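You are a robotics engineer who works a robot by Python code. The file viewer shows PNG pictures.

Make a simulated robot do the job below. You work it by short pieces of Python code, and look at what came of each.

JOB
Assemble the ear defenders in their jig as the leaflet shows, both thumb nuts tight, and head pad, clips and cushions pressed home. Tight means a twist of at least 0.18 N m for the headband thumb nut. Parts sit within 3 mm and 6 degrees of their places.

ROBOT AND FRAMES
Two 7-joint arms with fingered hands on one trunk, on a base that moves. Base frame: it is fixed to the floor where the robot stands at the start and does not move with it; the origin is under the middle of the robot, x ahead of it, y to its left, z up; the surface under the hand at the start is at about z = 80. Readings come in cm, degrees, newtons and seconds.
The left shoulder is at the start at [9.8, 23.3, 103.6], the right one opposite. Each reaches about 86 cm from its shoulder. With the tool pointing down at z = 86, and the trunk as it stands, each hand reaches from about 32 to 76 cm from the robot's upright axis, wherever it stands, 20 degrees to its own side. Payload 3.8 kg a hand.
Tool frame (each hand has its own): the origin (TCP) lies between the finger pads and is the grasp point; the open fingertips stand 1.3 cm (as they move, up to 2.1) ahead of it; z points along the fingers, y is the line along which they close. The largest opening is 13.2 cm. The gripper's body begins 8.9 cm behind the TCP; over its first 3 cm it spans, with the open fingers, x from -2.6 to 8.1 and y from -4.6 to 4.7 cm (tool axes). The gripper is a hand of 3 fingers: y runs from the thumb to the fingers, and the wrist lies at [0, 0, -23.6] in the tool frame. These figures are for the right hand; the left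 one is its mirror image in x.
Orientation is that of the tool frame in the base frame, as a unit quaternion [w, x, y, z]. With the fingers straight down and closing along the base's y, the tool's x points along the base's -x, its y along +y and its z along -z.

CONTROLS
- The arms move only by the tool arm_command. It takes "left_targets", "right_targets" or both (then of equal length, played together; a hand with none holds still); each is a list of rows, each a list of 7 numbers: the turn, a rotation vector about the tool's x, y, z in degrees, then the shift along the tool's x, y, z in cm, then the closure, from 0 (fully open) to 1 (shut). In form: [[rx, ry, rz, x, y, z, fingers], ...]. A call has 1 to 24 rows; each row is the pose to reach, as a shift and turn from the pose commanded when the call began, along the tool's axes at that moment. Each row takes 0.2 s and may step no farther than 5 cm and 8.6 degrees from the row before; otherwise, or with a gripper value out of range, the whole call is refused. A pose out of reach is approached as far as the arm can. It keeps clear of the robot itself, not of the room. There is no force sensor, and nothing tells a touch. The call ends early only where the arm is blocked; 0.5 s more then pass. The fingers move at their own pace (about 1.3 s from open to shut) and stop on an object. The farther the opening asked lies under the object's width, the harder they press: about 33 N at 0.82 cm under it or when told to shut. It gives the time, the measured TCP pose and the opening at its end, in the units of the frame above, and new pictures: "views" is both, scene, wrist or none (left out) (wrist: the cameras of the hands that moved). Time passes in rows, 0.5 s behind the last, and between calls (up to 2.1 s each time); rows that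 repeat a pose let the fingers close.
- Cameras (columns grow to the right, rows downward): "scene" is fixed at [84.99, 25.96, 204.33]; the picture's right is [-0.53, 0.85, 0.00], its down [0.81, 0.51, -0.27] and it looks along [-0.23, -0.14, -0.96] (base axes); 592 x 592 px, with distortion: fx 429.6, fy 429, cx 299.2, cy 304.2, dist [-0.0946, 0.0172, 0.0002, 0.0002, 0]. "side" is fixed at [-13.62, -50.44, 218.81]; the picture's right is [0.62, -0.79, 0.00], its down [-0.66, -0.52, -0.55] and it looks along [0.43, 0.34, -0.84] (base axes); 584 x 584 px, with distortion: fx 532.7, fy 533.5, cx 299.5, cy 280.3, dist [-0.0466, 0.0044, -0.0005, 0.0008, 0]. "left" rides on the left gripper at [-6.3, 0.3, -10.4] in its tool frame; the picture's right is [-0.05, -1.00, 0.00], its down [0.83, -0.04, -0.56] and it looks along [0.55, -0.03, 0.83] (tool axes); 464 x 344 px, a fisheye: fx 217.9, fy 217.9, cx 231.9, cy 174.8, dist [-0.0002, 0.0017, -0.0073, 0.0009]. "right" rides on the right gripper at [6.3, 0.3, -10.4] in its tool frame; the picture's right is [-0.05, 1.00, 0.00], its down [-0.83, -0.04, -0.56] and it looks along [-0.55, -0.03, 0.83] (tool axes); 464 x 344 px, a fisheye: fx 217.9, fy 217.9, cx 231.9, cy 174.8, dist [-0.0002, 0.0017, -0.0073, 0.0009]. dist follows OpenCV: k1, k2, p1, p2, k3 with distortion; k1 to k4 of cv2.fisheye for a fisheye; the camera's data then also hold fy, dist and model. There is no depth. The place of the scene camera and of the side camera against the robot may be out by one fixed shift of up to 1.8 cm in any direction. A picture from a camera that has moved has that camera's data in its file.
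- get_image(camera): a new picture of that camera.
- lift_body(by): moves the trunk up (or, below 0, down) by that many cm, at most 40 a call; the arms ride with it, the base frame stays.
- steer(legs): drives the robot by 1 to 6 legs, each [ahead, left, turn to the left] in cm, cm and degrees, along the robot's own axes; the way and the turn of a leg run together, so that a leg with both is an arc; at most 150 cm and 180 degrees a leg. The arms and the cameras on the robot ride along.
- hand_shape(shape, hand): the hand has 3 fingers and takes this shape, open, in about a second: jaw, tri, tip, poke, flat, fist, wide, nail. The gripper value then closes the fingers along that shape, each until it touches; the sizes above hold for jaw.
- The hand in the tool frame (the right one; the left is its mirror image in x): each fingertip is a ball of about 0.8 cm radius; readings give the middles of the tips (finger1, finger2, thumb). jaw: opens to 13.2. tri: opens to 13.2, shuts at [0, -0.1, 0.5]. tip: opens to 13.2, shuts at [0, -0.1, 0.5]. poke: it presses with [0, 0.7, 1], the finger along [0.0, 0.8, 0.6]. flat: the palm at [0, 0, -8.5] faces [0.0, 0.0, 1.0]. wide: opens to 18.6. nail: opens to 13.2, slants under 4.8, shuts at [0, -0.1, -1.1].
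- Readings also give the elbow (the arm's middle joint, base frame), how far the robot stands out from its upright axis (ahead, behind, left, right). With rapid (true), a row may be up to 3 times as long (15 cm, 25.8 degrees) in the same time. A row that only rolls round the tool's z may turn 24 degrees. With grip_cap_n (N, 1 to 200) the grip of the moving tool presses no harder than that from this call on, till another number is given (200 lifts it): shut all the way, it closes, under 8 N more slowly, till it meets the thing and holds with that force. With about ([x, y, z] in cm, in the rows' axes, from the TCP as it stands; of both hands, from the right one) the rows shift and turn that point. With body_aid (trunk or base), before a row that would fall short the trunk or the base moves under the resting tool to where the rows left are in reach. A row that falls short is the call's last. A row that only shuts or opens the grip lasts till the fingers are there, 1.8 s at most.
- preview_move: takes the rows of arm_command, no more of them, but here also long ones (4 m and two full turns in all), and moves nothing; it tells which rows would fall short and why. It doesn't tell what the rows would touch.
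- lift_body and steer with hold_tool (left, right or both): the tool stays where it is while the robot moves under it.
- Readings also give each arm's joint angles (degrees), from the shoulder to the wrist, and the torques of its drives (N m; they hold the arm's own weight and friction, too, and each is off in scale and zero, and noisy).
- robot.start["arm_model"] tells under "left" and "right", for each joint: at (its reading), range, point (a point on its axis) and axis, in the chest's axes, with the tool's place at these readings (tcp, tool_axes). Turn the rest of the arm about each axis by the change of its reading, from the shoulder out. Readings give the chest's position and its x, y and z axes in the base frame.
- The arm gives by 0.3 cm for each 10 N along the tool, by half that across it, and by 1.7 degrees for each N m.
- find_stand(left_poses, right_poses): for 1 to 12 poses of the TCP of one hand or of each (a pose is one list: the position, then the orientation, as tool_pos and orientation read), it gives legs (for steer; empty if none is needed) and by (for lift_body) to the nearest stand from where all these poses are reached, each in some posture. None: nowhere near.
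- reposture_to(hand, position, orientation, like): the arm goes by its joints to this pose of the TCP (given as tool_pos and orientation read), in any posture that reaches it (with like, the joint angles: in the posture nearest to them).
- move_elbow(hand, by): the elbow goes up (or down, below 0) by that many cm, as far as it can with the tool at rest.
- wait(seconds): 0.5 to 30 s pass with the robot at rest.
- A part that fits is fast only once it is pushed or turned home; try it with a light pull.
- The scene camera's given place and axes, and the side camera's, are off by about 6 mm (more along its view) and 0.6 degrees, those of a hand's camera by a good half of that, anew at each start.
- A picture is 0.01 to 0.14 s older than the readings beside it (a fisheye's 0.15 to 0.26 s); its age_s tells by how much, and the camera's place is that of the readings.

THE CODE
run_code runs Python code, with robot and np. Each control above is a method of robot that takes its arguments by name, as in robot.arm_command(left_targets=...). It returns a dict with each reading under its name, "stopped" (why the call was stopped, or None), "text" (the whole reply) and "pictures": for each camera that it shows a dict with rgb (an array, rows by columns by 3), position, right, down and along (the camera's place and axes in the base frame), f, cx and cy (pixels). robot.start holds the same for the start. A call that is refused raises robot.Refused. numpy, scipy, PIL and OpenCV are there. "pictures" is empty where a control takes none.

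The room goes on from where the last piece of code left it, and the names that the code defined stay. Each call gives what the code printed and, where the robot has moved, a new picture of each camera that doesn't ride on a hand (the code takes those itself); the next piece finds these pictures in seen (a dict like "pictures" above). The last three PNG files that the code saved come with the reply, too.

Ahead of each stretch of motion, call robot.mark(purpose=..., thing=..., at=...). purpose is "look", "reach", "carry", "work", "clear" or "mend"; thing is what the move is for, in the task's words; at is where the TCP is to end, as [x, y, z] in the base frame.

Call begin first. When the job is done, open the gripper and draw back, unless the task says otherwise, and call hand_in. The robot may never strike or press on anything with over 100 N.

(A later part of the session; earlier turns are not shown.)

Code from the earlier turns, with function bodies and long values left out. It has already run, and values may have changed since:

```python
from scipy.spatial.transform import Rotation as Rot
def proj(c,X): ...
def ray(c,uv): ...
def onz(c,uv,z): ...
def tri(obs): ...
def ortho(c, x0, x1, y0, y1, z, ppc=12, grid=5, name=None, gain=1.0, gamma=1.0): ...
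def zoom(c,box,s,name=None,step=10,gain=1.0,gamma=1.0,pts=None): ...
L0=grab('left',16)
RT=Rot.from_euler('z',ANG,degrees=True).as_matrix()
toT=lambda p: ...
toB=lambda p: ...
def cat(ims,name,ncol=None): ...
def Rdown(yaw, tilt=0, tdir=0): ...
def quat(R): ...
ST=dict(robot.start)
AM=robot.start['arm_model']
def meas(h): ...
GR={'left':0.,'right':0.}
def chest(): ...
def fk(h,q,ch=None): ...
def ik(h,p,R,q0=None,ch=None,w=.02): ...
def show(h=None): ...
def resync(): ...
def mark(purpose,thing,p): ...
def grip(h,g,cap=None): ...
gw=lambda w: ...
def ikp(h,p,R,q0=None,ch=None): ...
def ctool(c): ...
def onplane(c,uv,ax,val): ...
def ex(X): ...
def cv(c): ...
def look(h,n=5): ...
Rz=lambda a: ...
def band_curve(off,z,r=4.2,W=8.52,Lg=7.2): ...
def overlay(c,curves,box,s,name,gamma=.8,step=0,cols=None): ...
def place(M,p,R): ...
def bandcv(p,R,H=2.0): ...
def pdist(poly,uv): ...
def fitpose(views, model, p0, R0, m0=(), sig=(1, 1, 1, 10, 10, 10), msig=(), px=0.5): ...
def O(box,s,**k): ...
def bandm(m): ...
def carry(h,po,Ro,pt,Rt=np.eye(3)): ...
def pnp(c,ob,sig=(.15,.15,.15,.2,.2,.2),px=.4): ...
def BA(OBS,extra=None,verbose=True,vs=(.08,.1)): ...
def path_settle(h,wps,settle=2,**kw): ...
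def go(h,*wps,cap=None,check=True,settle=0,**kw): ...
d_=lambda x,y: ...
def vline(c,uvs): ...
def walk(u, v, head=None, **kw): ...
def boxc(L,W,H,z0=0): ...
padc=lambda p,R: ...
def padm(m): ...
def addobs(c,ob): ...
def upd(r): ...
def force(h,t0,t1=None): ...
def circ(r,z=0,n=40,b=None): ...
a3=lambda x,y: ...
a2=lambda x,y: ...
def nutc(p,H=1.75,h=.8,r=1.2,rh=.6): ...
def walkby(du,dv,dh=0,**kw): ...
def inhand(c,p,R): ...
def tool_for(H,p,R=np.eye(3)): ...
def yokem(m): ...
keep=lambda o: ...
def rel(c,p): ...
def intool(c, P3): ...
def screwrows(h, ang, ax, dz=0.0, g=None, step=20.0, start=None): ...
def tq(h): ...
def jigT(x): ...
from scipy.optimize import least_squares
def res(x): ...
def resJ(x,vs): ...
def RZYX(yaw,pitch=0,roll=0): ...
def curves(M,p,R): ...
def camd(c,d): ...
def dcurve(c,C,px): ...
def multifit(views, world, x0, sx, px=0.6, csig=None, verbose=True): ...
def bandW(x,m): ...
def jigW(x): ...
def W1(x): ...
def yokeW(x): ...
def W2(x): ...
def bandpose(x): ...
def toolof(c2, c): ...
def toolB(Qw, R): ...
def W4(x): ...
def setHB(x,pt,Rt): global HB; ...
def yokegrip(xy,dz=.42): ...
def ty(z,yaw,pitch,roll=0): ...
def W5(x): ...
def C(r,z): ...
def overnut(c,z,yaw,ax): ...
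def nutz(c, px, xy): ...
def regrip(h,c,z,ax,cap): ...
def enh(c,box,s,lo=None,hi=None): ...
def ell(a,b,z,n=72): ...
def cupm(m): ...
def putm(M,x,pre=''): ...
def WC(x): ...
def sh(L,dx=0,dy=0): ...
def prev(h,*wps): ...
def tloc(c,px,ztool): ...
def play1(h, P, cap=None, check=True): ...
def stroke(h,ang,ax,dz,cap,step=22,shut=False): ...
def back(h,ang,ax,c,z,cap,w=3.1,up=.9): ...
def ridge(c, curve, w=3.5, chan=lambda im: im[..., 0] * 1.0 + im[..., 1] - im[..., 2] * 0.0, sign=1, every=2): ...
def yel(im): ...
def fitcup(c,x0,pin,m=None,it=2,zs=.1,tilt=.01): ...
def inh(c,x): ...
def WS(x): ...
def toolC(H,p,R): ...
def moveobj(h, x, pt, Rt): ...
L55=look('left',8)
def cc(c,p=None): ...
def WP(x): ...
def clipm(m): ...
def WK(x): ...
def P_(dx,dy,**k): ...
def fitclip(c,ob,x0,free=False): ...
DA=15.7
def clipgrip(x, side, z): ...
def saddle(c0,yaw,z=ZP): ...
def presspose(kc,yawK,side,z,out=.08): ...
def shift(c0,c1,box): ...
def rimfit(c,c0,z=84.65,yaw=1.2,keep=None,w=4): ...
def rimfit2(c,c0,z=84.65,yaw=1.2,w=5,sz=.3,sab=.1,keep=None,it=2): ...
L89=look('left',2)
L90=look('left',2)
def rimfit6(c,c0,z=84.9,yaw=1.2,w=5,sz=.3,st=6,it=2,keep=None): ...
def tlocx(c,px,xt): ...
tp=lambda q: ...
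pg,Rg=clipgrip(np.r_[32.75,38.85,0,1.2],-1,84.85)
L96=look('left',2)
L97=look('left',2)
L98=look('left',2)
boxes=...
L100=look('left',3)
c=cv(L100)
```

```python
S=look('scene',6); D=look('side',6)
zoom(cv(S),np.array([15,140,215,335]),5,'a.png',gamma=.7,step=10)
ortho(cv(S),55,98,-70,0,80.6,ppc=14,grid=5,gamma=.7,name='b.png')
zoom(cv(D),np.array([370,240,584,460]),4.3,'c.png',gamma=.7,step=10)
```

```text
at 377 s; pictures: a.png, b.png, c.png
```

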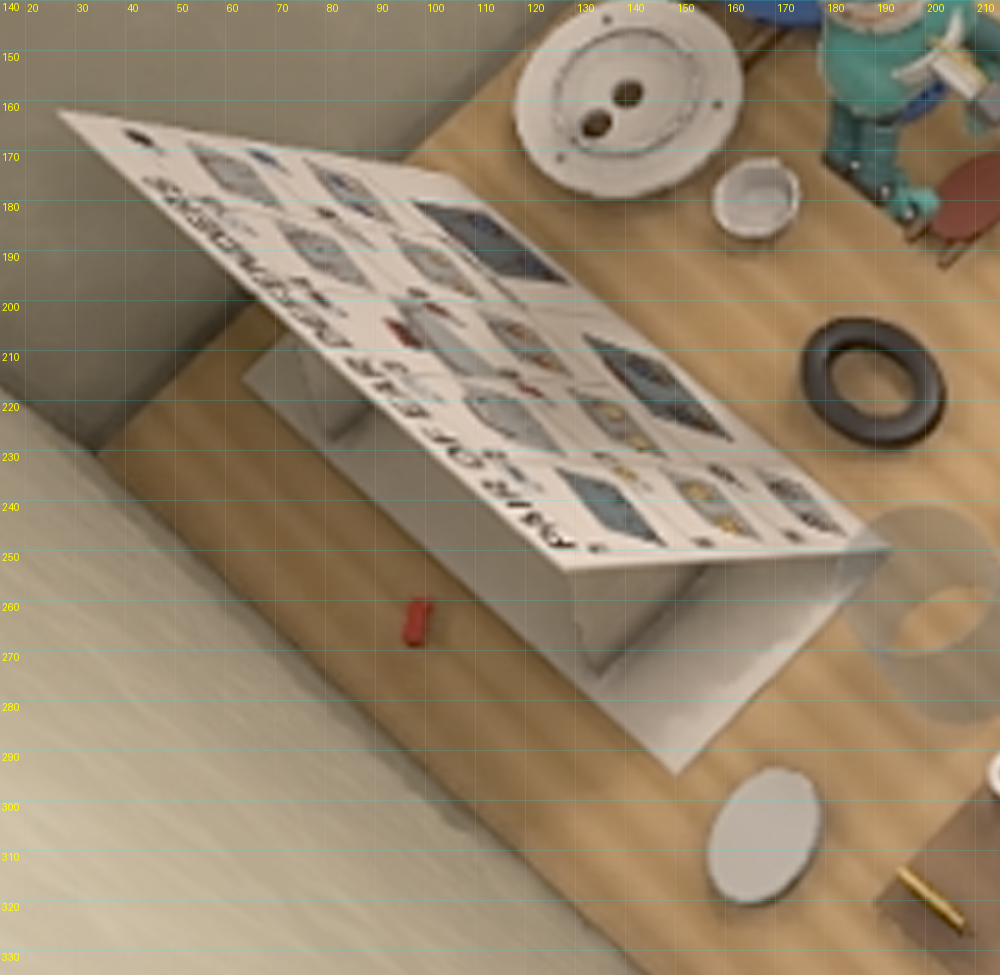

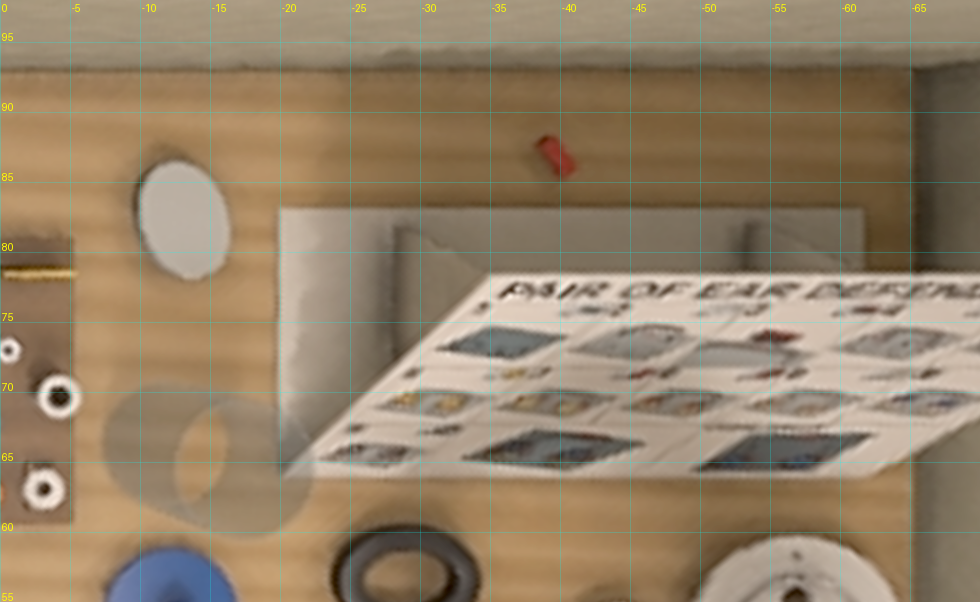

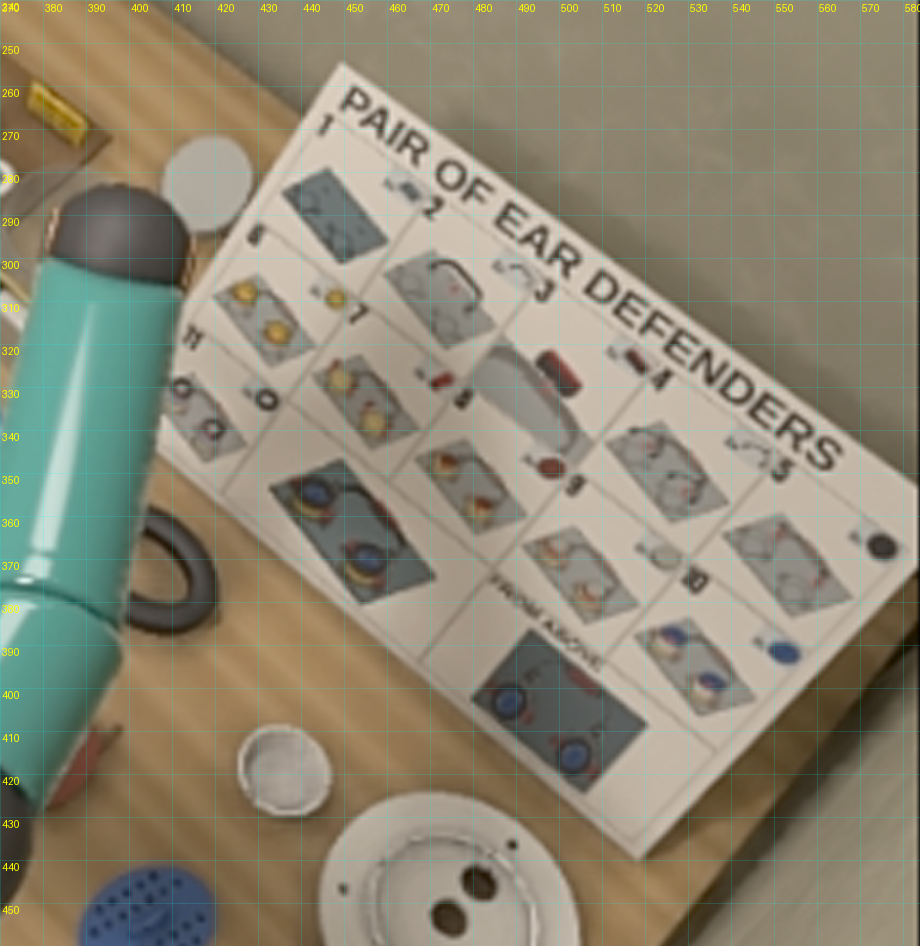

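```python
zoom(cv(S),np.array([300,50,530,280]),4,'a.png',gamma=.7,step=10)
zoom(cv(D),np.array([30,230,330,530]),3,'b.png',gamma=.7,step=10)
RR=look('right',3)
cat([zoom(cv(k),np.array([0,0,464,344]),1.5,None,gamma=.6,step=50) for k in (L55,RR,L0,L100)],'c.png',2)
print(L55['tool'][0],L0['tool'][0],RR['tool'][0])
```

```text
Traceback (most recent call last):
  File "code217", line 5, in <module>
    print(L55['tool'][0],L0['tool'][0],RR['tool'][0])
                         ~~^^^^^^^^
KeyError: 'tool'
at 377 s; pictures: a.png, b.png, c.png
```

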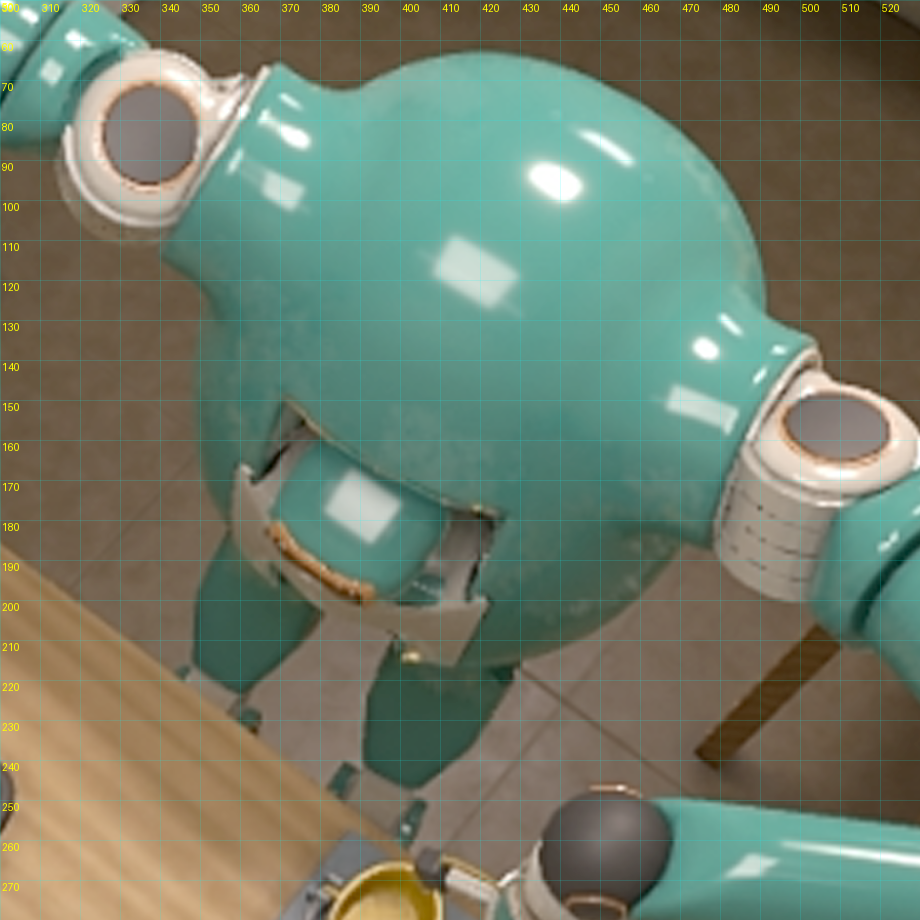

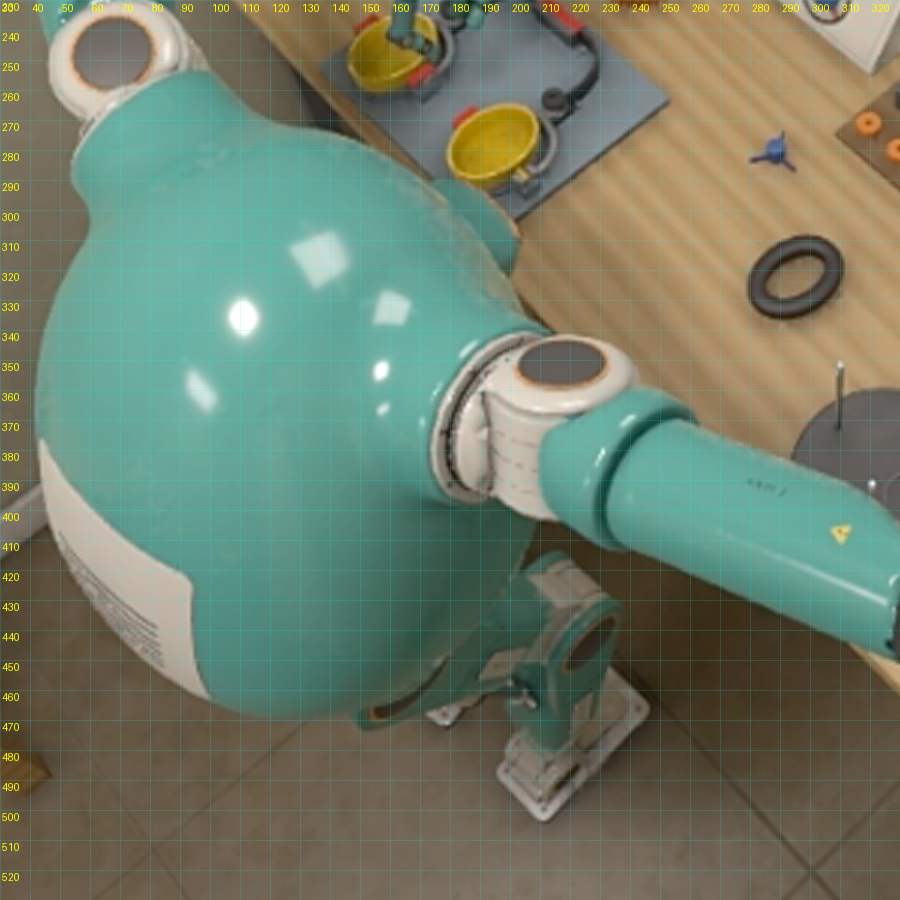

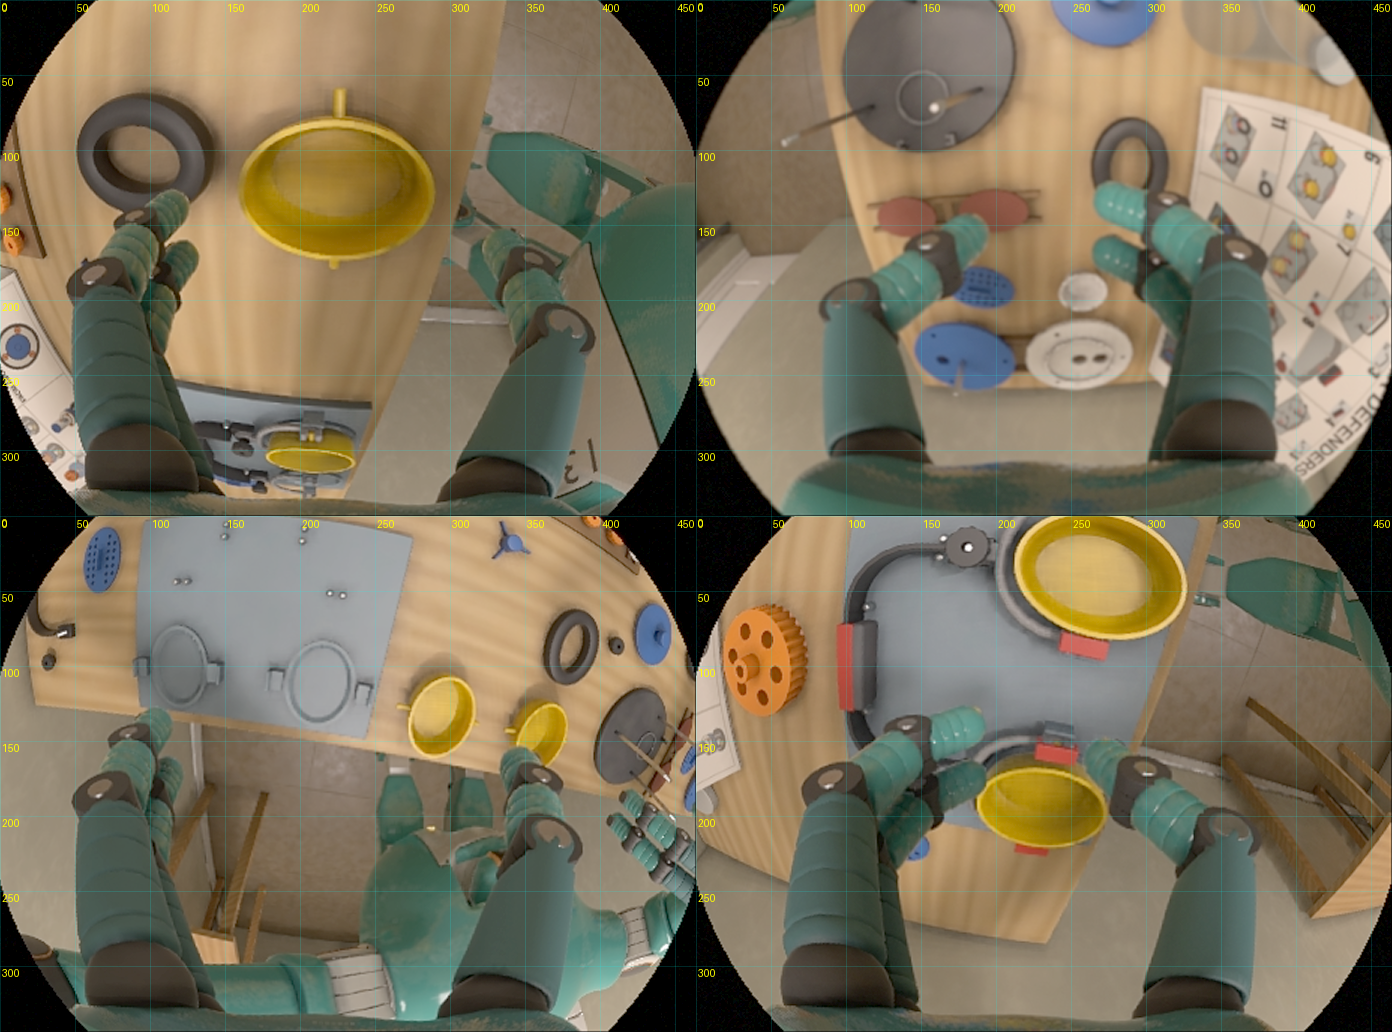

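```python
sil={'S':(cv(S),O((300,50),4,a=[(192,380),(200,460),(228,530),(490,52),(420,64),(600,85),(700,160),(760,270),(620,610),(540,655),(450,668),(205,320)])),
'D':(cv(D),O((30,230),3,a=[(36,400),(50,300),(75,250),(45,500),(100,620),(200,695),(290,716),(400,690),(480,615),(525,550),(380,155),(440,205),(500,280),(320,130)])),
'L55':(cv(L55),O((0,0),1.5,a=[(690,185),(640,198),(605,220),(575,262)]))}
ch0,Cc=chest(); print(ch0,Cc.round(2))
def silres(x):
    out=[]; cen=ch0+Cc@np.array([x[0],0,x[1]]); M=np.diag(1/x[2:5])@RZYX(0,x[5],0).T@Cc.T
    for n,(c,ob) in sil.items():
        for k,px in ob:
            o=M@(np.array(c['position'])-cen); d=M@ray(c,px)[0]; d/=np.linalg.norm(d)
            out.append((np.linalg.norm(o-(o@d)*d)-1)*20)
    return np.r_[out,x[5]/10]
s=least_squares(silres,[-3,-15,18,18,28,0],loss='soft_l1'); print(s.x.round(1),silres(s.x).round(1)); xT=s.x
def torso(ch0,Cc,n=40):
    th,ph=np.meshgrid(np.linspace(0,np.pi,n),np.linspace(0,2*np.pi,2*n))
    P=np.stack([np.sin(th)*np.cos(ph),np.sin(th)*np.sin(ph),np.cos(th)],-1).reshape(-1,3)*xT[2:5]
    return (P@RZYX(0,xT[5],0).T+[xT[0],0,xT[1]])@Cc.T+ch0
P=torso(ch0,Cc,120)
for z in (70,76,80,85,90,95,100,110): 
    m=abs(P[:,2]-z)<1; print(z,P[m,0].max().round(1) if m.any() else None,(P[m,1].min().round(1),P[m,1].max().round(1)) if m.any() else None)
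print(tri([cv(S),cv(D)],[(411,216),(183,288)]) if True else 0)
```

```text
[  5.45629179  14.89261159 114.7       ] [[ 0.95 -0.14  0.29]
 [ 0.13  0.99  0.04]
 [-0.29  0.    0.96]]
[  0.2 -18.8  19.4  20.4  28.4  -0.8] [-0.1  0.1  0.2  0.1  0.  -0.5 -0.3  0.1 -0.2  0.4  0.5 -0.7 -0.1  0.4
  0.4 -0.1  0.2 -0.  -0.  -0.1 -0.5  0.1  0.1 -0.5 -0.5  0.5  0.3  0.2
  0.  -0.7 -0.1]
70 4.0 (np.float64(5.7), np.float64(21.6))
76 11.4 (np.float64(-0.6), np.float64(28.1))
80 14.3 (np.float64(-3.0), np.float64(30.6))
85 17.0 (np.float64(-4.9), np.float64(32.8))
90 18.8 (np.float64(-5.9), np.float64(34.0))
95 19.9 (np.float64(-6.2), np.float64(34.5))
100 20.5 (np.float64(-6.1), np.float64(34.5))
110 19.7 (np.float64(-3.8), np.float64(32.6))
Traceback (most recent call last):
  File "code218", line 20, in <module>
    print(tri([cv(S),cv(D)],[(411,216),(183,288)]) if True else 0)
          ~~~^^^^^^^^^^^^^^^^^^^^^^^^^^^^^^^^^^^^^
TypeError: tri() takes 1 positional argument but 2 were given
at 377 s; pictures: none, as the robot has not moved
```

```python
ortho(cv(S),-70,40,-100,100,0,ppc=5,grid=10,gamma=.7,name='a.png')
ortho(cv(D),-70,40,-100,100,0,ppc=5,grid=10,gamma=.7,name='b.png')
cS,cD=cv(S),cv(D)
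print(tri([(cS,(15+568/5,140+570/5)),(cD,(370+341/4.3,240+62/4.3))]))
print(tri([(cS,(15+890/5,140+550/5)),(cv(RR),(1203/1.5-464,88/1.5))]))
print(onz(cS,[(15+57/5,140+111/5)],106.4),onz(cS,[(15+455/5,140+175/5),(15+890/5,140+550/5)],80.3))
```

```text
(array([ 78.88667279, -19.99450276, 106.42550893]), [array([-0.5,  0. ]), array([-0.5,  0.1])])
(array([ 64.14394656, -20.27333157,  80.42355684]), [array([-0.4, -0.1]), array([-0.4, -0.7])])
[[ 78.83078174 -61.98614558 106.4       ]] [[ 63.68850344 -61.87070504  80.3       ]
 [ 64.07139592 -20.22271306  80.3       ]]
at 377 s; pictures: a.png, b.png
```

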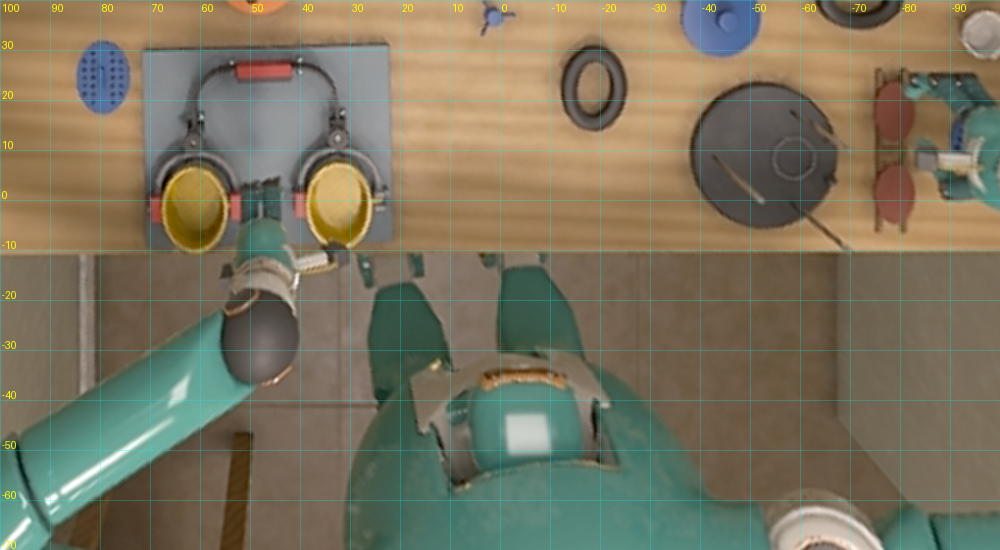

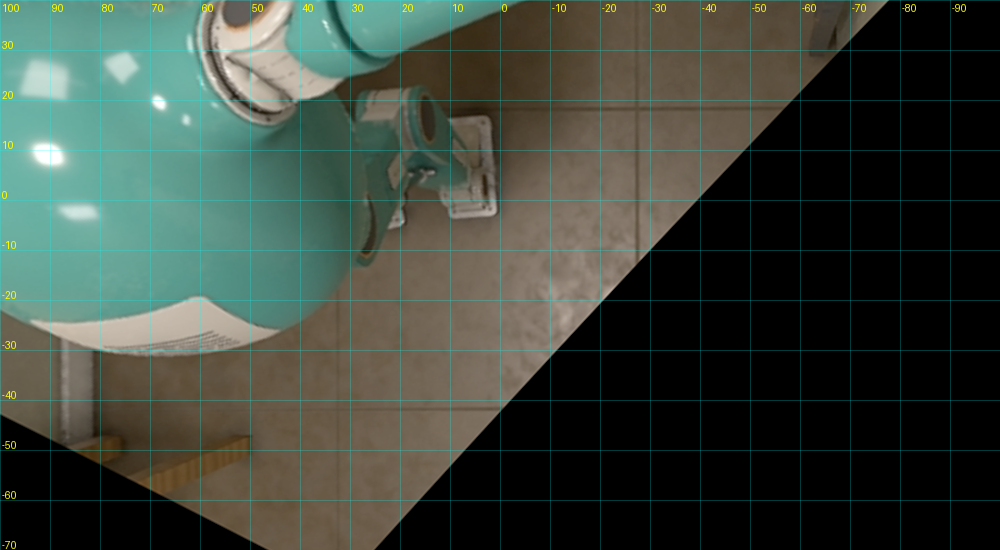

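```python
from scipy.optimize import minimize
WALL=92.8
def chestat(u0,v0,psi,lift=4.):
    pit=16.9-lift*1.18; ah=1.1-lift*.4; Rr=Rz(psi)
    return np.array([u0,v0,0])+Rr@np.array([ah,0,114.7+lift]),Rr@RZYX(0,pit,0)
def handsph(h,w=3.6):
    t=w/2+.8; sx=1 if h=='right' else -1; k=(w-3.6)/2
    S_=[]
    for x in(-1.2,1.2):
        S_+=[(x,t,.5,.8),(x*1.15,3.85+.85*k,-1.7,1.1),(x*1.1,4.7+.7*k,-3.2,1.),(x*1.15,5.55+.5*k,-4.6,1.3),(x*1.1,4.5+.25*k,-7,1.2),(x*1.1,3.5,-9,1.3)]
    S_+=[(0,-t,.45,.8),(0,-3.5-.85*k,-1.8,1.25),(0,-5.15-.5*k,-4.6,1.45),(0,-4.3-.25*k,-7,1.3),(0,-3.4,-9,1.4)]
    for z in(-10,-12.8):
        for x in(-1.5,1.5):
            for y in(-3.6,0,3.6): S_.append((x,y,z,1.25))
    S_+=[(0,0,-15.5,3.3),(0,0,-18,3.1),(0,0,-21,3.1),(0,0,-23.6,3.35),(sx*6.5,.3,-10.8,1.9),(sx*5,.3,-13.5,1.3),(sx*3.5,.3,-15.5,1.2)]
    return np.array(S_)
def armsph(h,q,ch,w=3.6):
    p,R,pts,ax=fk(h,q,ch); H_=handsph(h,w); A_=np.c_[H_[:,:3]@R.T+p,H_[:,3]]
    s=np.linspace(0,1,31)[:,None]
    F_=np.c_[pts[5]*(1-s)+pts[3]*s,3.05+.6*s]; s=s[::3]; U_=np.c_[pts[3]*(1-s)+pts[1]*s,4.4+0*s]
    return A_,F_,U_,p,R
def dleaf(P,v0=-62,v1=-20,u0=64,u1=78.9):
    a=np.array([u0,80.3]);b=np.array([u1,106.45]);X=P[:,[0,2]]; t=np.clip((X-a)@(b-a)/((b-a)@(b-a)),0,1)
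    d=np.linalg.norm(X-a-t[:,None]*(b-a),axis=1); dv=np.maximum(0,np.maximum(v0-P[:,1],P[:,1]-v1))
    return np.hypot(d,dv)-P[:,3]-.15
def drib(P,vr=(-28.3,-53.5),du=0):
    out=np.full(len(P),99.)
    X=P[:,[0,2]]; a=np.array([82+du,80.3]);b=np.array([75.6+du,100.5]); t=np.clip((X-a)@(b-a)/((b-a)@(b-a)),0,1); e=X-a-t[:,None]*(b-a)
    d=np.where((e[:,0]>0)|(t>=1),np.linalg.norm(e,axis=1),0); d=np.where(X[:,0]<64+du+.568*(X[:,1]-80.3),9,d)
    for v in vr: out=np.minimum(out,np.hypot(d,P[:,1]-v)-P[:,3]-.2)
    return out
def clear(h,q,ch,w=3.6):
    A_,F_,U_,p,R=armsph(h,q,ch,w); allp=np.r_[A_,F_,U_]
    return dict(leafF=dleaf(np.r_[F_,U_]).min(),leafH=dleaf(A_).min(),rib=drib(A_).min(),wall=(WALL-allp[:,0]-allp[:,3]).min(),rwall=(allp[:,1]-allp[:,3]+67).min())
def tcl(ch):
    P=torso(*ch,n=40); m=(P[:,2]<81)&(P[:,2]>74); d1=25-P[m,0].max() if m.any() else 9
    m=P[:,2]<96; d2=np.hypot(P[m,0]-31,P[m,1]+22).min()-.3
    return d1,d2,P[:,1].min()+67
def gripR(yawc,side,tl,tw,flip):
    # contact axis along yawc; tl: tilt about it; tw: tilt across it
    R=Rdown(-90+yawc-side*DA+(180 if flip else 0)); a=np.array([np.cos(np.radians(yawc)),np.sin(np.radians(yawc)),0]); b=np.array([-a[1],a[0],0])
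    return Rot.from_rotvec(np.radians(tl)*a).as_matrix()@Rot.from_rotvec(np.radians(tw)*b).as_matrix()@R
K4=np.array([86.8,-39.7,80.95]); YK=35
def solve(h,flip,psi0,v00,lift=4.,q0=None,fix=None):
    rg=np.array(AM[h]['range'])
    def unpack(z): return chestat(z[0],z[1],z[2],lift),z[3:10],gripR(YK+z[10],-1,z[11],z[12],flip)
    def eq(z):
        ch,q,R=unpack(z); p,Rr,_,_=fk(h,q,ch); return np.r_[p+Rr@np.array([-.6,0,.48])-K4,np.degrees(Rot.from_matrix(Rr@R.T).as_rotvec())*.3]
    def ineq(z):
        ch,q,R=unpack(z); c_=clear(h,q,ch); d=tcl(ch)
        return np.r_[c_['leafF']-z[13]-.5,c_['leafH']-z[13]-.5,c_['rib']-z[13],c_['wall']-z[13],c_['rwall']-4,d[0]-2.5,d[1]-3,d[2]-6]
    ch=chestat(10,v00,psi0,lift); qi,e,_=ik(h,K4+[0,0,.5],gripR(YK,-1,0,0,flip),q0,ch)
    z0=np.r_[10,v00,psi0,qi,0,0,0,0]
    bd=[(0,16),(-45,20),(-85,85) if fix is None else (psi0,psi0)]+[(a+6,b-6) for a,b in rg]+[(-7,7),(-20,20),(-4,4),(-10,10)]
    s=minimize(lambda z:-z[13],z0,method='SLSQP',bounds=bd,constraints=[dict(type='eq',fun=eq),dict(type='ineq',fun=ineq)],options=dict(maxiter=150,eps=1e-3))
    ch,q,R=unpack(s.x); pts=fk(h,q,ch)[2]
    print(h,s.success,s.x[:3].round(1),q.round(0),s.x[10:].round(1),{k:round(v,1) for k,v in clear(h,q,ch).items()},np.round(tcl(ch),1),'sh',pts[1].round(0),'el',pts[3].round(0),'wr',pts[5].round(1),'err',np.abs(eq(s.x)).max().round(2))
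    return s.x
import time; t_=time.time()
for h,flip,psi,v00 in (('right',0,30,-20),('right',0,60,-25),('left',1,-50,-30)):
    for fix in (1,None): solve(h,flip,psi,v00,fix=fix)
print(time.time()-t_)
```

```text
right False [ 14.2 -10.4  30. ] [  91.   66. -141.   43.  153.  -55.  -46.] [-2.2 -2.1  2.2 -1.2] {'leafF': np.float64(-0.7), 'leafH': np.float64(4.4), 'rib': np.float64(4.7), 'wall': np.float64(0.4), 'rwall': np.float64(22.7)} [ 2.5  3.  34.3] sh [ 29. -29. 120.] el [ 61. -37. 120.] wr [ 86.6 -38.1 105. ] err 0.0
right False [ 11.7 -29.4  51.3] [  84.   83. -131.   52.  158.  -57.  -51.] [ 7.  10.1 -0.4  0.4] {'leafF': np.float64(1.0), 'leafH': np.float64(6.8), 'rib': np.float64(7.8), 'wall': np.float64(0.4), 'rwall': np.float64(15.8)} [ 2.8  5.1 14.3] sh [ 33. -41. 120.] el [ 64. -47. 121.] wr [ 89.  -42.6 104.8] err 0.04
right True [ 11. -33.  60.] [  90.   90. -141.   61.  151.  -49.  -41.] [7.  2.4 2.5 0.8] {'leafF': np.float64(1.3), 'leafH': np.float64(5.5), 'rib': np.float64(6.0), 'wall': np.float64(0.8), 'rwall': np.float64(17.3)} [ 2.5  7.3 10.4] sh [ 33. -42. 120.] el [ 65. -45. 124.] wr [ 87.8 -39.4 105.1] err 0.0
right True [  9.8 -33.8  76. ] [ 28. 107. -90.  66. 158. -46. -47.] [7.  1.4 2.5 0.8] {'leafF': np.float64(1.3), 'leafH': np.float64(5.2), 'rib': np.float64(5.8), 'wall': np.float64(0.8), 'rwall': np.float64(20.5)} [2.5 8.2 9.3] sh [ 34. -37. 118.] el [ 65. -42. 125.] wr [ 87.5 -39.1 105.1] err 0.0
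left False [ 12.1 -34.7 -50. ] [ 103.   80. -141.   94. -139.   12. -166.] [  7.  -20.   -4.   -3.3] {'leafF': np.float64(-1.5), 'leafH': np.float64(-3.0), 'rib': np.float64(3.0), 'wall': np.float64(7.3), 'rwall': np.float64(20.2)} [ 2.5  3.4 15.5] sh [ 33. -23. 120.] el [ 64. -20. 126.] wr [ 74.1 -33.7 101.5] err 3.95
left True [  8.6 -45.  -84.7] [  28.  104. -118.   58. -158.  -50. -141.] [ 7.  -1.8  4.   0.6] {'leafF': np.float64(1.1), 'leafH': np.float64(5.8), 'rib': np.float64(6.4), 'wall': np.float64(0.6), 'rwall': np.float64(17.4)} [2.5 9.2 6.4] sh [ 33. -45. 118.] el [ 65. -44. 123.] wr [ 88.1 -38.4 105. ] err 0.0
40.30738711357117
at 377 s; pictures: none, as the robot has not moved
```

```python
show()
c0,C0=chest(); b0=toT(np.r_[ST['robot x, y, heading'][:2],0]); psi0=ST['robot x, y, heading'][2]+8.14
def arcleg(b0,psi0,b1,psi1):
    th=np.radians(psi1-psi0); d=Rz(-psi0)@np.r_[np.array(b1[:2])-b0[:2],0]
    k=1 if abs(th)<1e-6 else (th/2)/np.sin(th/2); a=k*Rz(-np.degrees(th)/2)@d
    return [float(a[0]),float(a[1]),float(np.degrees(th))]
def arcpose(b0,psi0,leg,s):
    th=np.radians(leg[2])*s; k=1 if abs(th)<1e-6 else np.sin(th/2)/(th/2)
    return b0+Rz(psi0+np.degrees(th)/2)@np.array([leg[0],leg[1],0])*s*k, psi0+leg[2]*s
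leg=arcleg(b0,psi0,[9.8,-33.],68); print(leg)
for s in np.linspace(0,1,9):
    b,ps=arcpose(b0,psi0,leg,s); ch=chestat(b[0],b[1],ps,4)
    rel=lambda p:(b+Rz(ps-psi0)@(np.array(p)-b0)+[0,0,4]).round(0)
    print(b[:2].round(1),round(ps),np.round(tcl(ch),1),'Rh',rel(meas('right')[0]),'Re',rel(toT(ST['right_elbow'])),'Lh',rel(meas('left')[0]),'Le',rel(toT(ST['left_elbow'])))
q0=np.array(ST['right_joint angles'])
for psi in (62,68,74):
    ch=chestat(9.8+(.5 if psi<68 else 0),-33,psi,4)
    for qq in ([90,90,-141,61,-29,49,139],[28,107,-90,66,-22,46,133]):
        R=gripR(YK+5,-1,2,2.5,0); q,e,pts=ik('right',K4-R@np.array([-.6,0,.48]),R,qq,ch); print(psi,q.round(0),round(e,2),pts[3].round(0),{k:round(float(v),1) for k,v in clear('right',q,ch).items()})
print(robot.find_stand(right_poses=[list(toB(K4+[0,0,.5]))+list(np.roll(Rot.from_matrix(RT@R).as_quat(),1))]))
```

```text
left p [35.08 41.87 93.9 ] dev [ 0.08 -0.13 -0.1 ] [ 0.2 -0.2 -0.1] w 3.66 elb [ 20.  66. 126.] q [115.6, 84.7, -97.1, 136.4, -81.2, 72.6, -105.4]
right p [ 48.13 -24.97 100.94] dev [ 0.13  0.03 -0.06] [ 0.2 -0.  -0.4] w 4.12 elb [ 21. -38. 125.] q [80.3, 111.2, -60.0, 110.7, 108.4, -87.0, 30.0]
base [ 4.4 14.6] 0.2 chest [  5.5  14.9 114.7] [0.9567, -0.0017, -0.291] [-44.1, 4.1] t 376.9
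[-26.372856326349726, -42.69330341768483, 59.660000000000004]
[ 4.4 14.6] 8 [13.5 27.6 60.7] Rh [ 48. -25. 105.] Re [ 21. -38. 129.] Lh [35. 42. 98.] Le [ 20.  66. 130.]
[2.3 8.7] 16 [15.4 24.4 54.2] Rh [ 51. -25. 105.] Re [ 25. -41. 129.] Lh [29. 40. 98.] Le [ 11.  62. 130.]
[1.  2.6] 23 [16.3 21.2 47.7] Rh [ 53. -24. 105.] Re [ 30. -44. 129.] Lh [24. 37. 98.] Le [  3.  57. 130.]
[ 0.5 -3.6] 31 [16.2 18.1 41. ] Rh [ 56. -24. 105.] Re [ 36. -46. 129.] Lh [18. 33. 98.] Le [ -5.  50. 130.]
[ 0.8 -9.9] 38 [15.2 15.3 34.3] Rh [ 58. -23. 105.] Re [ 41. -47. 129.] Lh [14. 29. 98.] Le [-11.  43. 130.]
[  1.9 -16.1] 46 [13.3 12.7 27.8] Rh [ 61. -21. 105.] Re [ 47. -48. 129.] Lh [10. 24. 98.] Le [-17.  35. 130.]
[  3.8 -22. ] 53 [10.5 10.6 21.5] Rh [ 63. -19. 105.] Re [ 52. -48. 129.] Lh [ 6. 19. 98.] Le [-22.  26. 130.]
[  6.4 -27.7] 61 [ 7.   9.1 15.6] Rh [ 65. -17. 105.] Re [ 58. -47. 129.] Lh [ 4. 13. 98.] Le [-25.  17. 130.]
[  9.8 -33. ] 68 [ 3.   7.7 10.2] Rh [ 66. -15. 105.] Re [ 63. -45. 129.] Lh [ 2.  7. 98.] Le [-27.   7. 130.]
62 [  88.   91. -141.   60.  -27.   49.  140.] 0.0 [ 65. -44. 124.] {'leafF': 1.1, 'leafH': 5.4, 'rib': 5.8, 'wall': 0.7, 'rwall': 18.1}
62 [ 52.  96. -87.  61. -52.  57. 152.] 0.0 [ 64. -49. 121.] {'leafF': 0.5, 'leafH': 5.4, 'rib': 5.8, 'wall': 0.7, 'rwall': 13.5}
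68 [  83.   98. -142.   62.  -22.   48.  135.] 0.0 [ 65. -43. 124.] {'leafF': 1.3, 'leafH': 5.4, 'rib': 5.8, 'wall': 0.7, 'rwall': 19.9}
68 [ 41. 102. -86.  63. -41.  53. 145.] 0.0 [ 65. -47. 123.] {'leafF': 0.8, 'leafH': 5.4, 'rib': 5.8, 'wall': 0.7, 'rwall': 16.1}
74 [  77.  103. -144.   63.  -14.   46.  128.] 0.0 [ 65. -40. 125.] {'leafF': 1.4, 'leafH': 5.4, 'rib': 5.8, 'wall': 0.7, 'rwall': 21.9}
74 [ 30. 106. -89.  65. -25.  48. 136.] 0.0 [ 65. -43. 124.] {'leafF': 1.3, 'leafH': 5.4, 'rib': 5.8, 'wall': 0.7, 'rwall': 19.7}
{'stopped': None, 'text': 'legs: [[7.5, -45.0, 0.0], [0.0, 0.0, 30.0]]\nby: 0.0', 'legs': [[7.5, -45.0, 0.0], [0.0, 0.0, 30.0]], 'by': 0.0, 'pictures': {}}
at 377 s; pictures: scene, side
```

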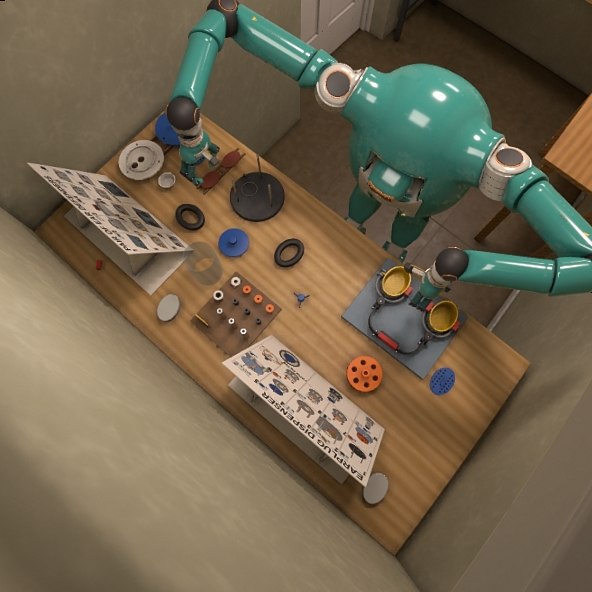

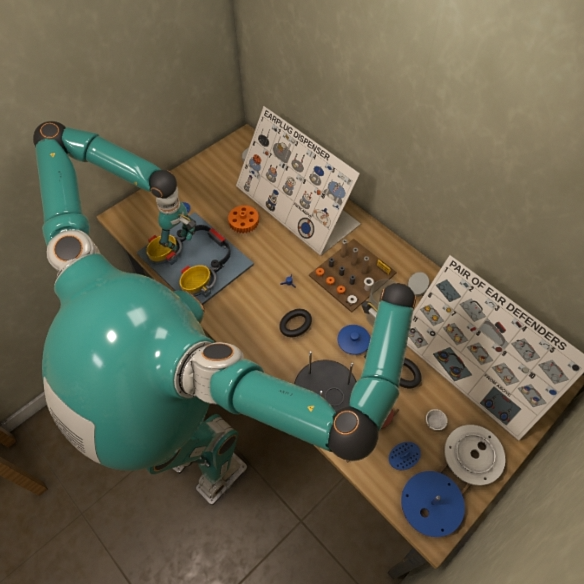

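```python
mark('reach','last red clip behind the leaflet',K4+[0,0,.5])
upd(robot.lift_body(by=4)); resync(); show()
b0=toT(np.r_[ST['robot x, y, heading'][:2],0]); psi0=ST['robot x, y, heading'][2]+8.14
leg=arcleg(b0,psi0,[9.8,-32.5],68); print(leg)
r=upd(robot.steer(legs=[leg])); resync(); show(); print(r['text'][:300])
print(tcl(chest()))
```

```text
left p [35.03 42.01 97.95] dev [0. 0. 0.] [0. 0. 0.] w 3.66 elb [ 19.  67. 122.] q [75.2, 74.9, -60.9, 128.5, -85.9, 89.6, -107.8]
right p [ 48.12 -25.11 105.03] dev [0. 0. 0.] [0. 0. 0.] w 4.12 elb [ 21. -38. 125.] q [53.5, 96.9, -36.4, 102.7, 101.7, -96.2, 31.7]
base [ 4.4 14.6] 0.2 chest [  2.2  14.7 118.5] [0.9939, -0.0018, -0.1105] [-48.1, 0.1] t 378.0
[-26.049444104454818, -42.281876701430896, 59.660000000000004]
left p [ 1.36  8.29 97.9 ] dev [0. 0. 0.] [0. 0. 0.] w 3.66 elb [-29.   7. 122.] q [75.5, 75.1, -60.9, 128.7, -85.9, 89.5, -107.6]
right p [ 65.84 -14.86 105.03] dev [0. 0. 0.] [0. 0. 0.] w 4.12 elb [ 63. -44. 125.] q [53.6, 97.3, -36.5, 103.0, 101.8, -96.1, 31.8]
base [  8.9 -32. ] 59.2 chest [  8.3 -34.  118.5] [0.5101, 0.8528, -0.1122] [-48.3, -0.2] t 382.3
t: 382.3
left_tool_pos: [2.52, 8.01, 97.9]
left_orientation: [0.0, 0.25, 0.968, 0.001]
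left_gripper_width: 3.66
left_shape: tip
left_fingertips: [[-1.23, 2.6, 0.52], [1.21, 2.57, 0.53], [0.03, -2.71, 0.42]]
left_joint angles: [75.5, 75.1, -60.9, 128.7, -85.9, 89.5, -107.6]
left_joint torques: [9.72,
(np.float64(3.220418697678305), np.float64(7.62409222860936), np.float64(11.587816167750695))
at 382 s; pictures: scene, side
```

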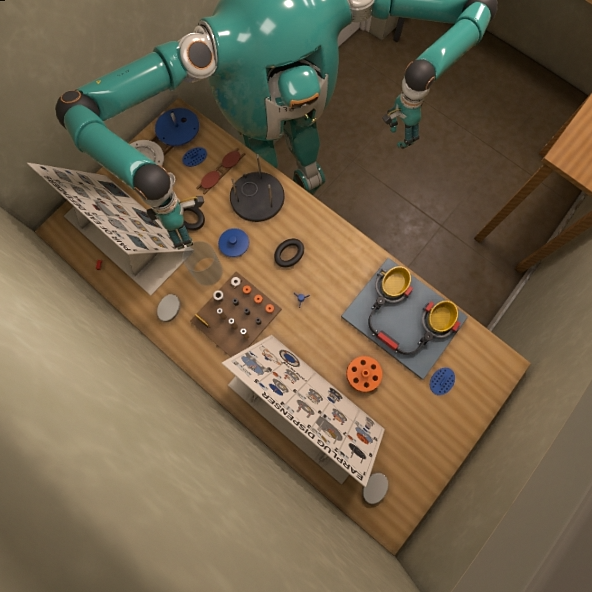

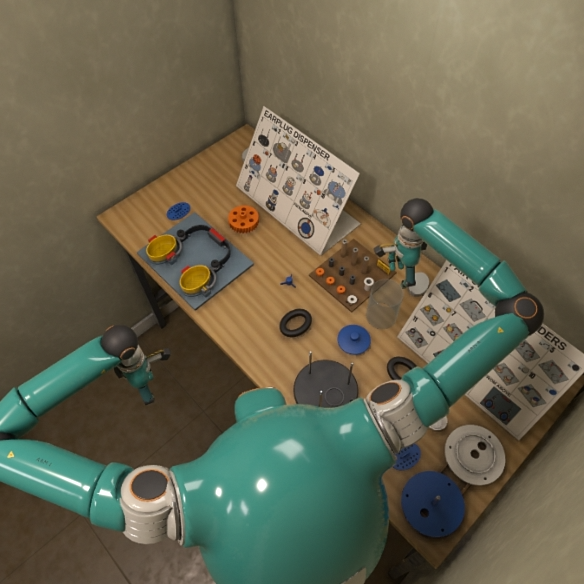

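```python
ch=chest(); print(fk('right',ST['right_joint angles'])[2].round(1), meas('right')[0])
def best_swivel(h,p,R,ch,q0,w=3.6,verbose=True):
    rg=np.array(AM[h]['range'])
    def eq(q):
        a,B,_,_=fk(h,q,ch); return np.r_[a-p,np.degrees(Rot.from_matrix(B@R.T).as_rotvec())*.3]
    qi,e,_=ik(h,p,R,q0,ch)
    s=minimize(lambda q:-fk(h,q,ch)[2][3][2],qi,method='SLSQP',bounds=[(a+2,b-2) for a,b in rg],constraints=[dict(type='eq',fun=eq)],options=dict(maxiter=100,eps=1e-3))
    q=s.x; pts=fk(h,q,ch)[2]
    if verbose: print(q.round(0),np.abs(eq(q)).max().round(2),'el',pts[3].round(1),'wr',pts[5].round(1),{k:round(float(v),1) for k,v in clear(h,q,ch,w).items()})
    return q
R=gripR(YK+5,-1,2,2.5,0); pT=K4-R@np.array([-.6,0,.48])
for du in (0,1.5):
    best_swivel('right',pT,R,(ch[0]+[du,0,0],ch[1]),[30,106,-89,65,155,-48,-44])
best_swivel('right',pT,R,chestat(8.9,-32,67.3,0),[30,106,-89,65,155,-48,-44])
R54=look('right',4); zoom(cv(R54),np.array([0,0,464,344]),2,'a.png',gamma=.7,step=50)
S1=look('scene',8); zoom(cv(S1),np.array([80,245,120,285]),20,'b.png',gamma=.6,step=5)
```

```text
[[ 25.1 -38.9 118.3]
 [ 31.9 -39.9 118.9]
 [ 41.1 -42.1 120.6]
 [ 63.3 -44.4 125. ]
 [ 66.1 -35.  126.6]
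 [ 65.7 -14.8 128.7]
 [ 65.8 -14.9 123.2]] [ 65.83703735 -14.8576685  105.03      ]
[  76.   92. -142.   55.  162.  -51.  -47.] 0.0 el [ 63.9 -42.2 123. ] wr [ 87.6 -39.3 105.1] {'leafF': 0.8, 'leafH': 5.4, 'rib': 5.8, 'wall': 0.7, 'rwall': 20.4}
[  81.   94. -145.   62.  158.  -48.  -44.] 0.0 el [ 65.1 -43.1 124.4] wr [ 87.6 -39.3 105.1] {'leafF': 1.3, 'leafH': 5.4, 'rib': 5.8, 'wall': 0.7, 'rwall': 19.5}
[  99.  106. -145.   63.  147.  -53.  -42.] 0.0 el [ 63.6 -43.8 122.2] wr [ 87.6 -39.3 105.1] {'leafF': 0.6, 'leafH': 5.4, 'rib': 5.8, 'wall': 0.7, 'rwall': 18.8}
at 382 s; pictures: a.png, b.png
```

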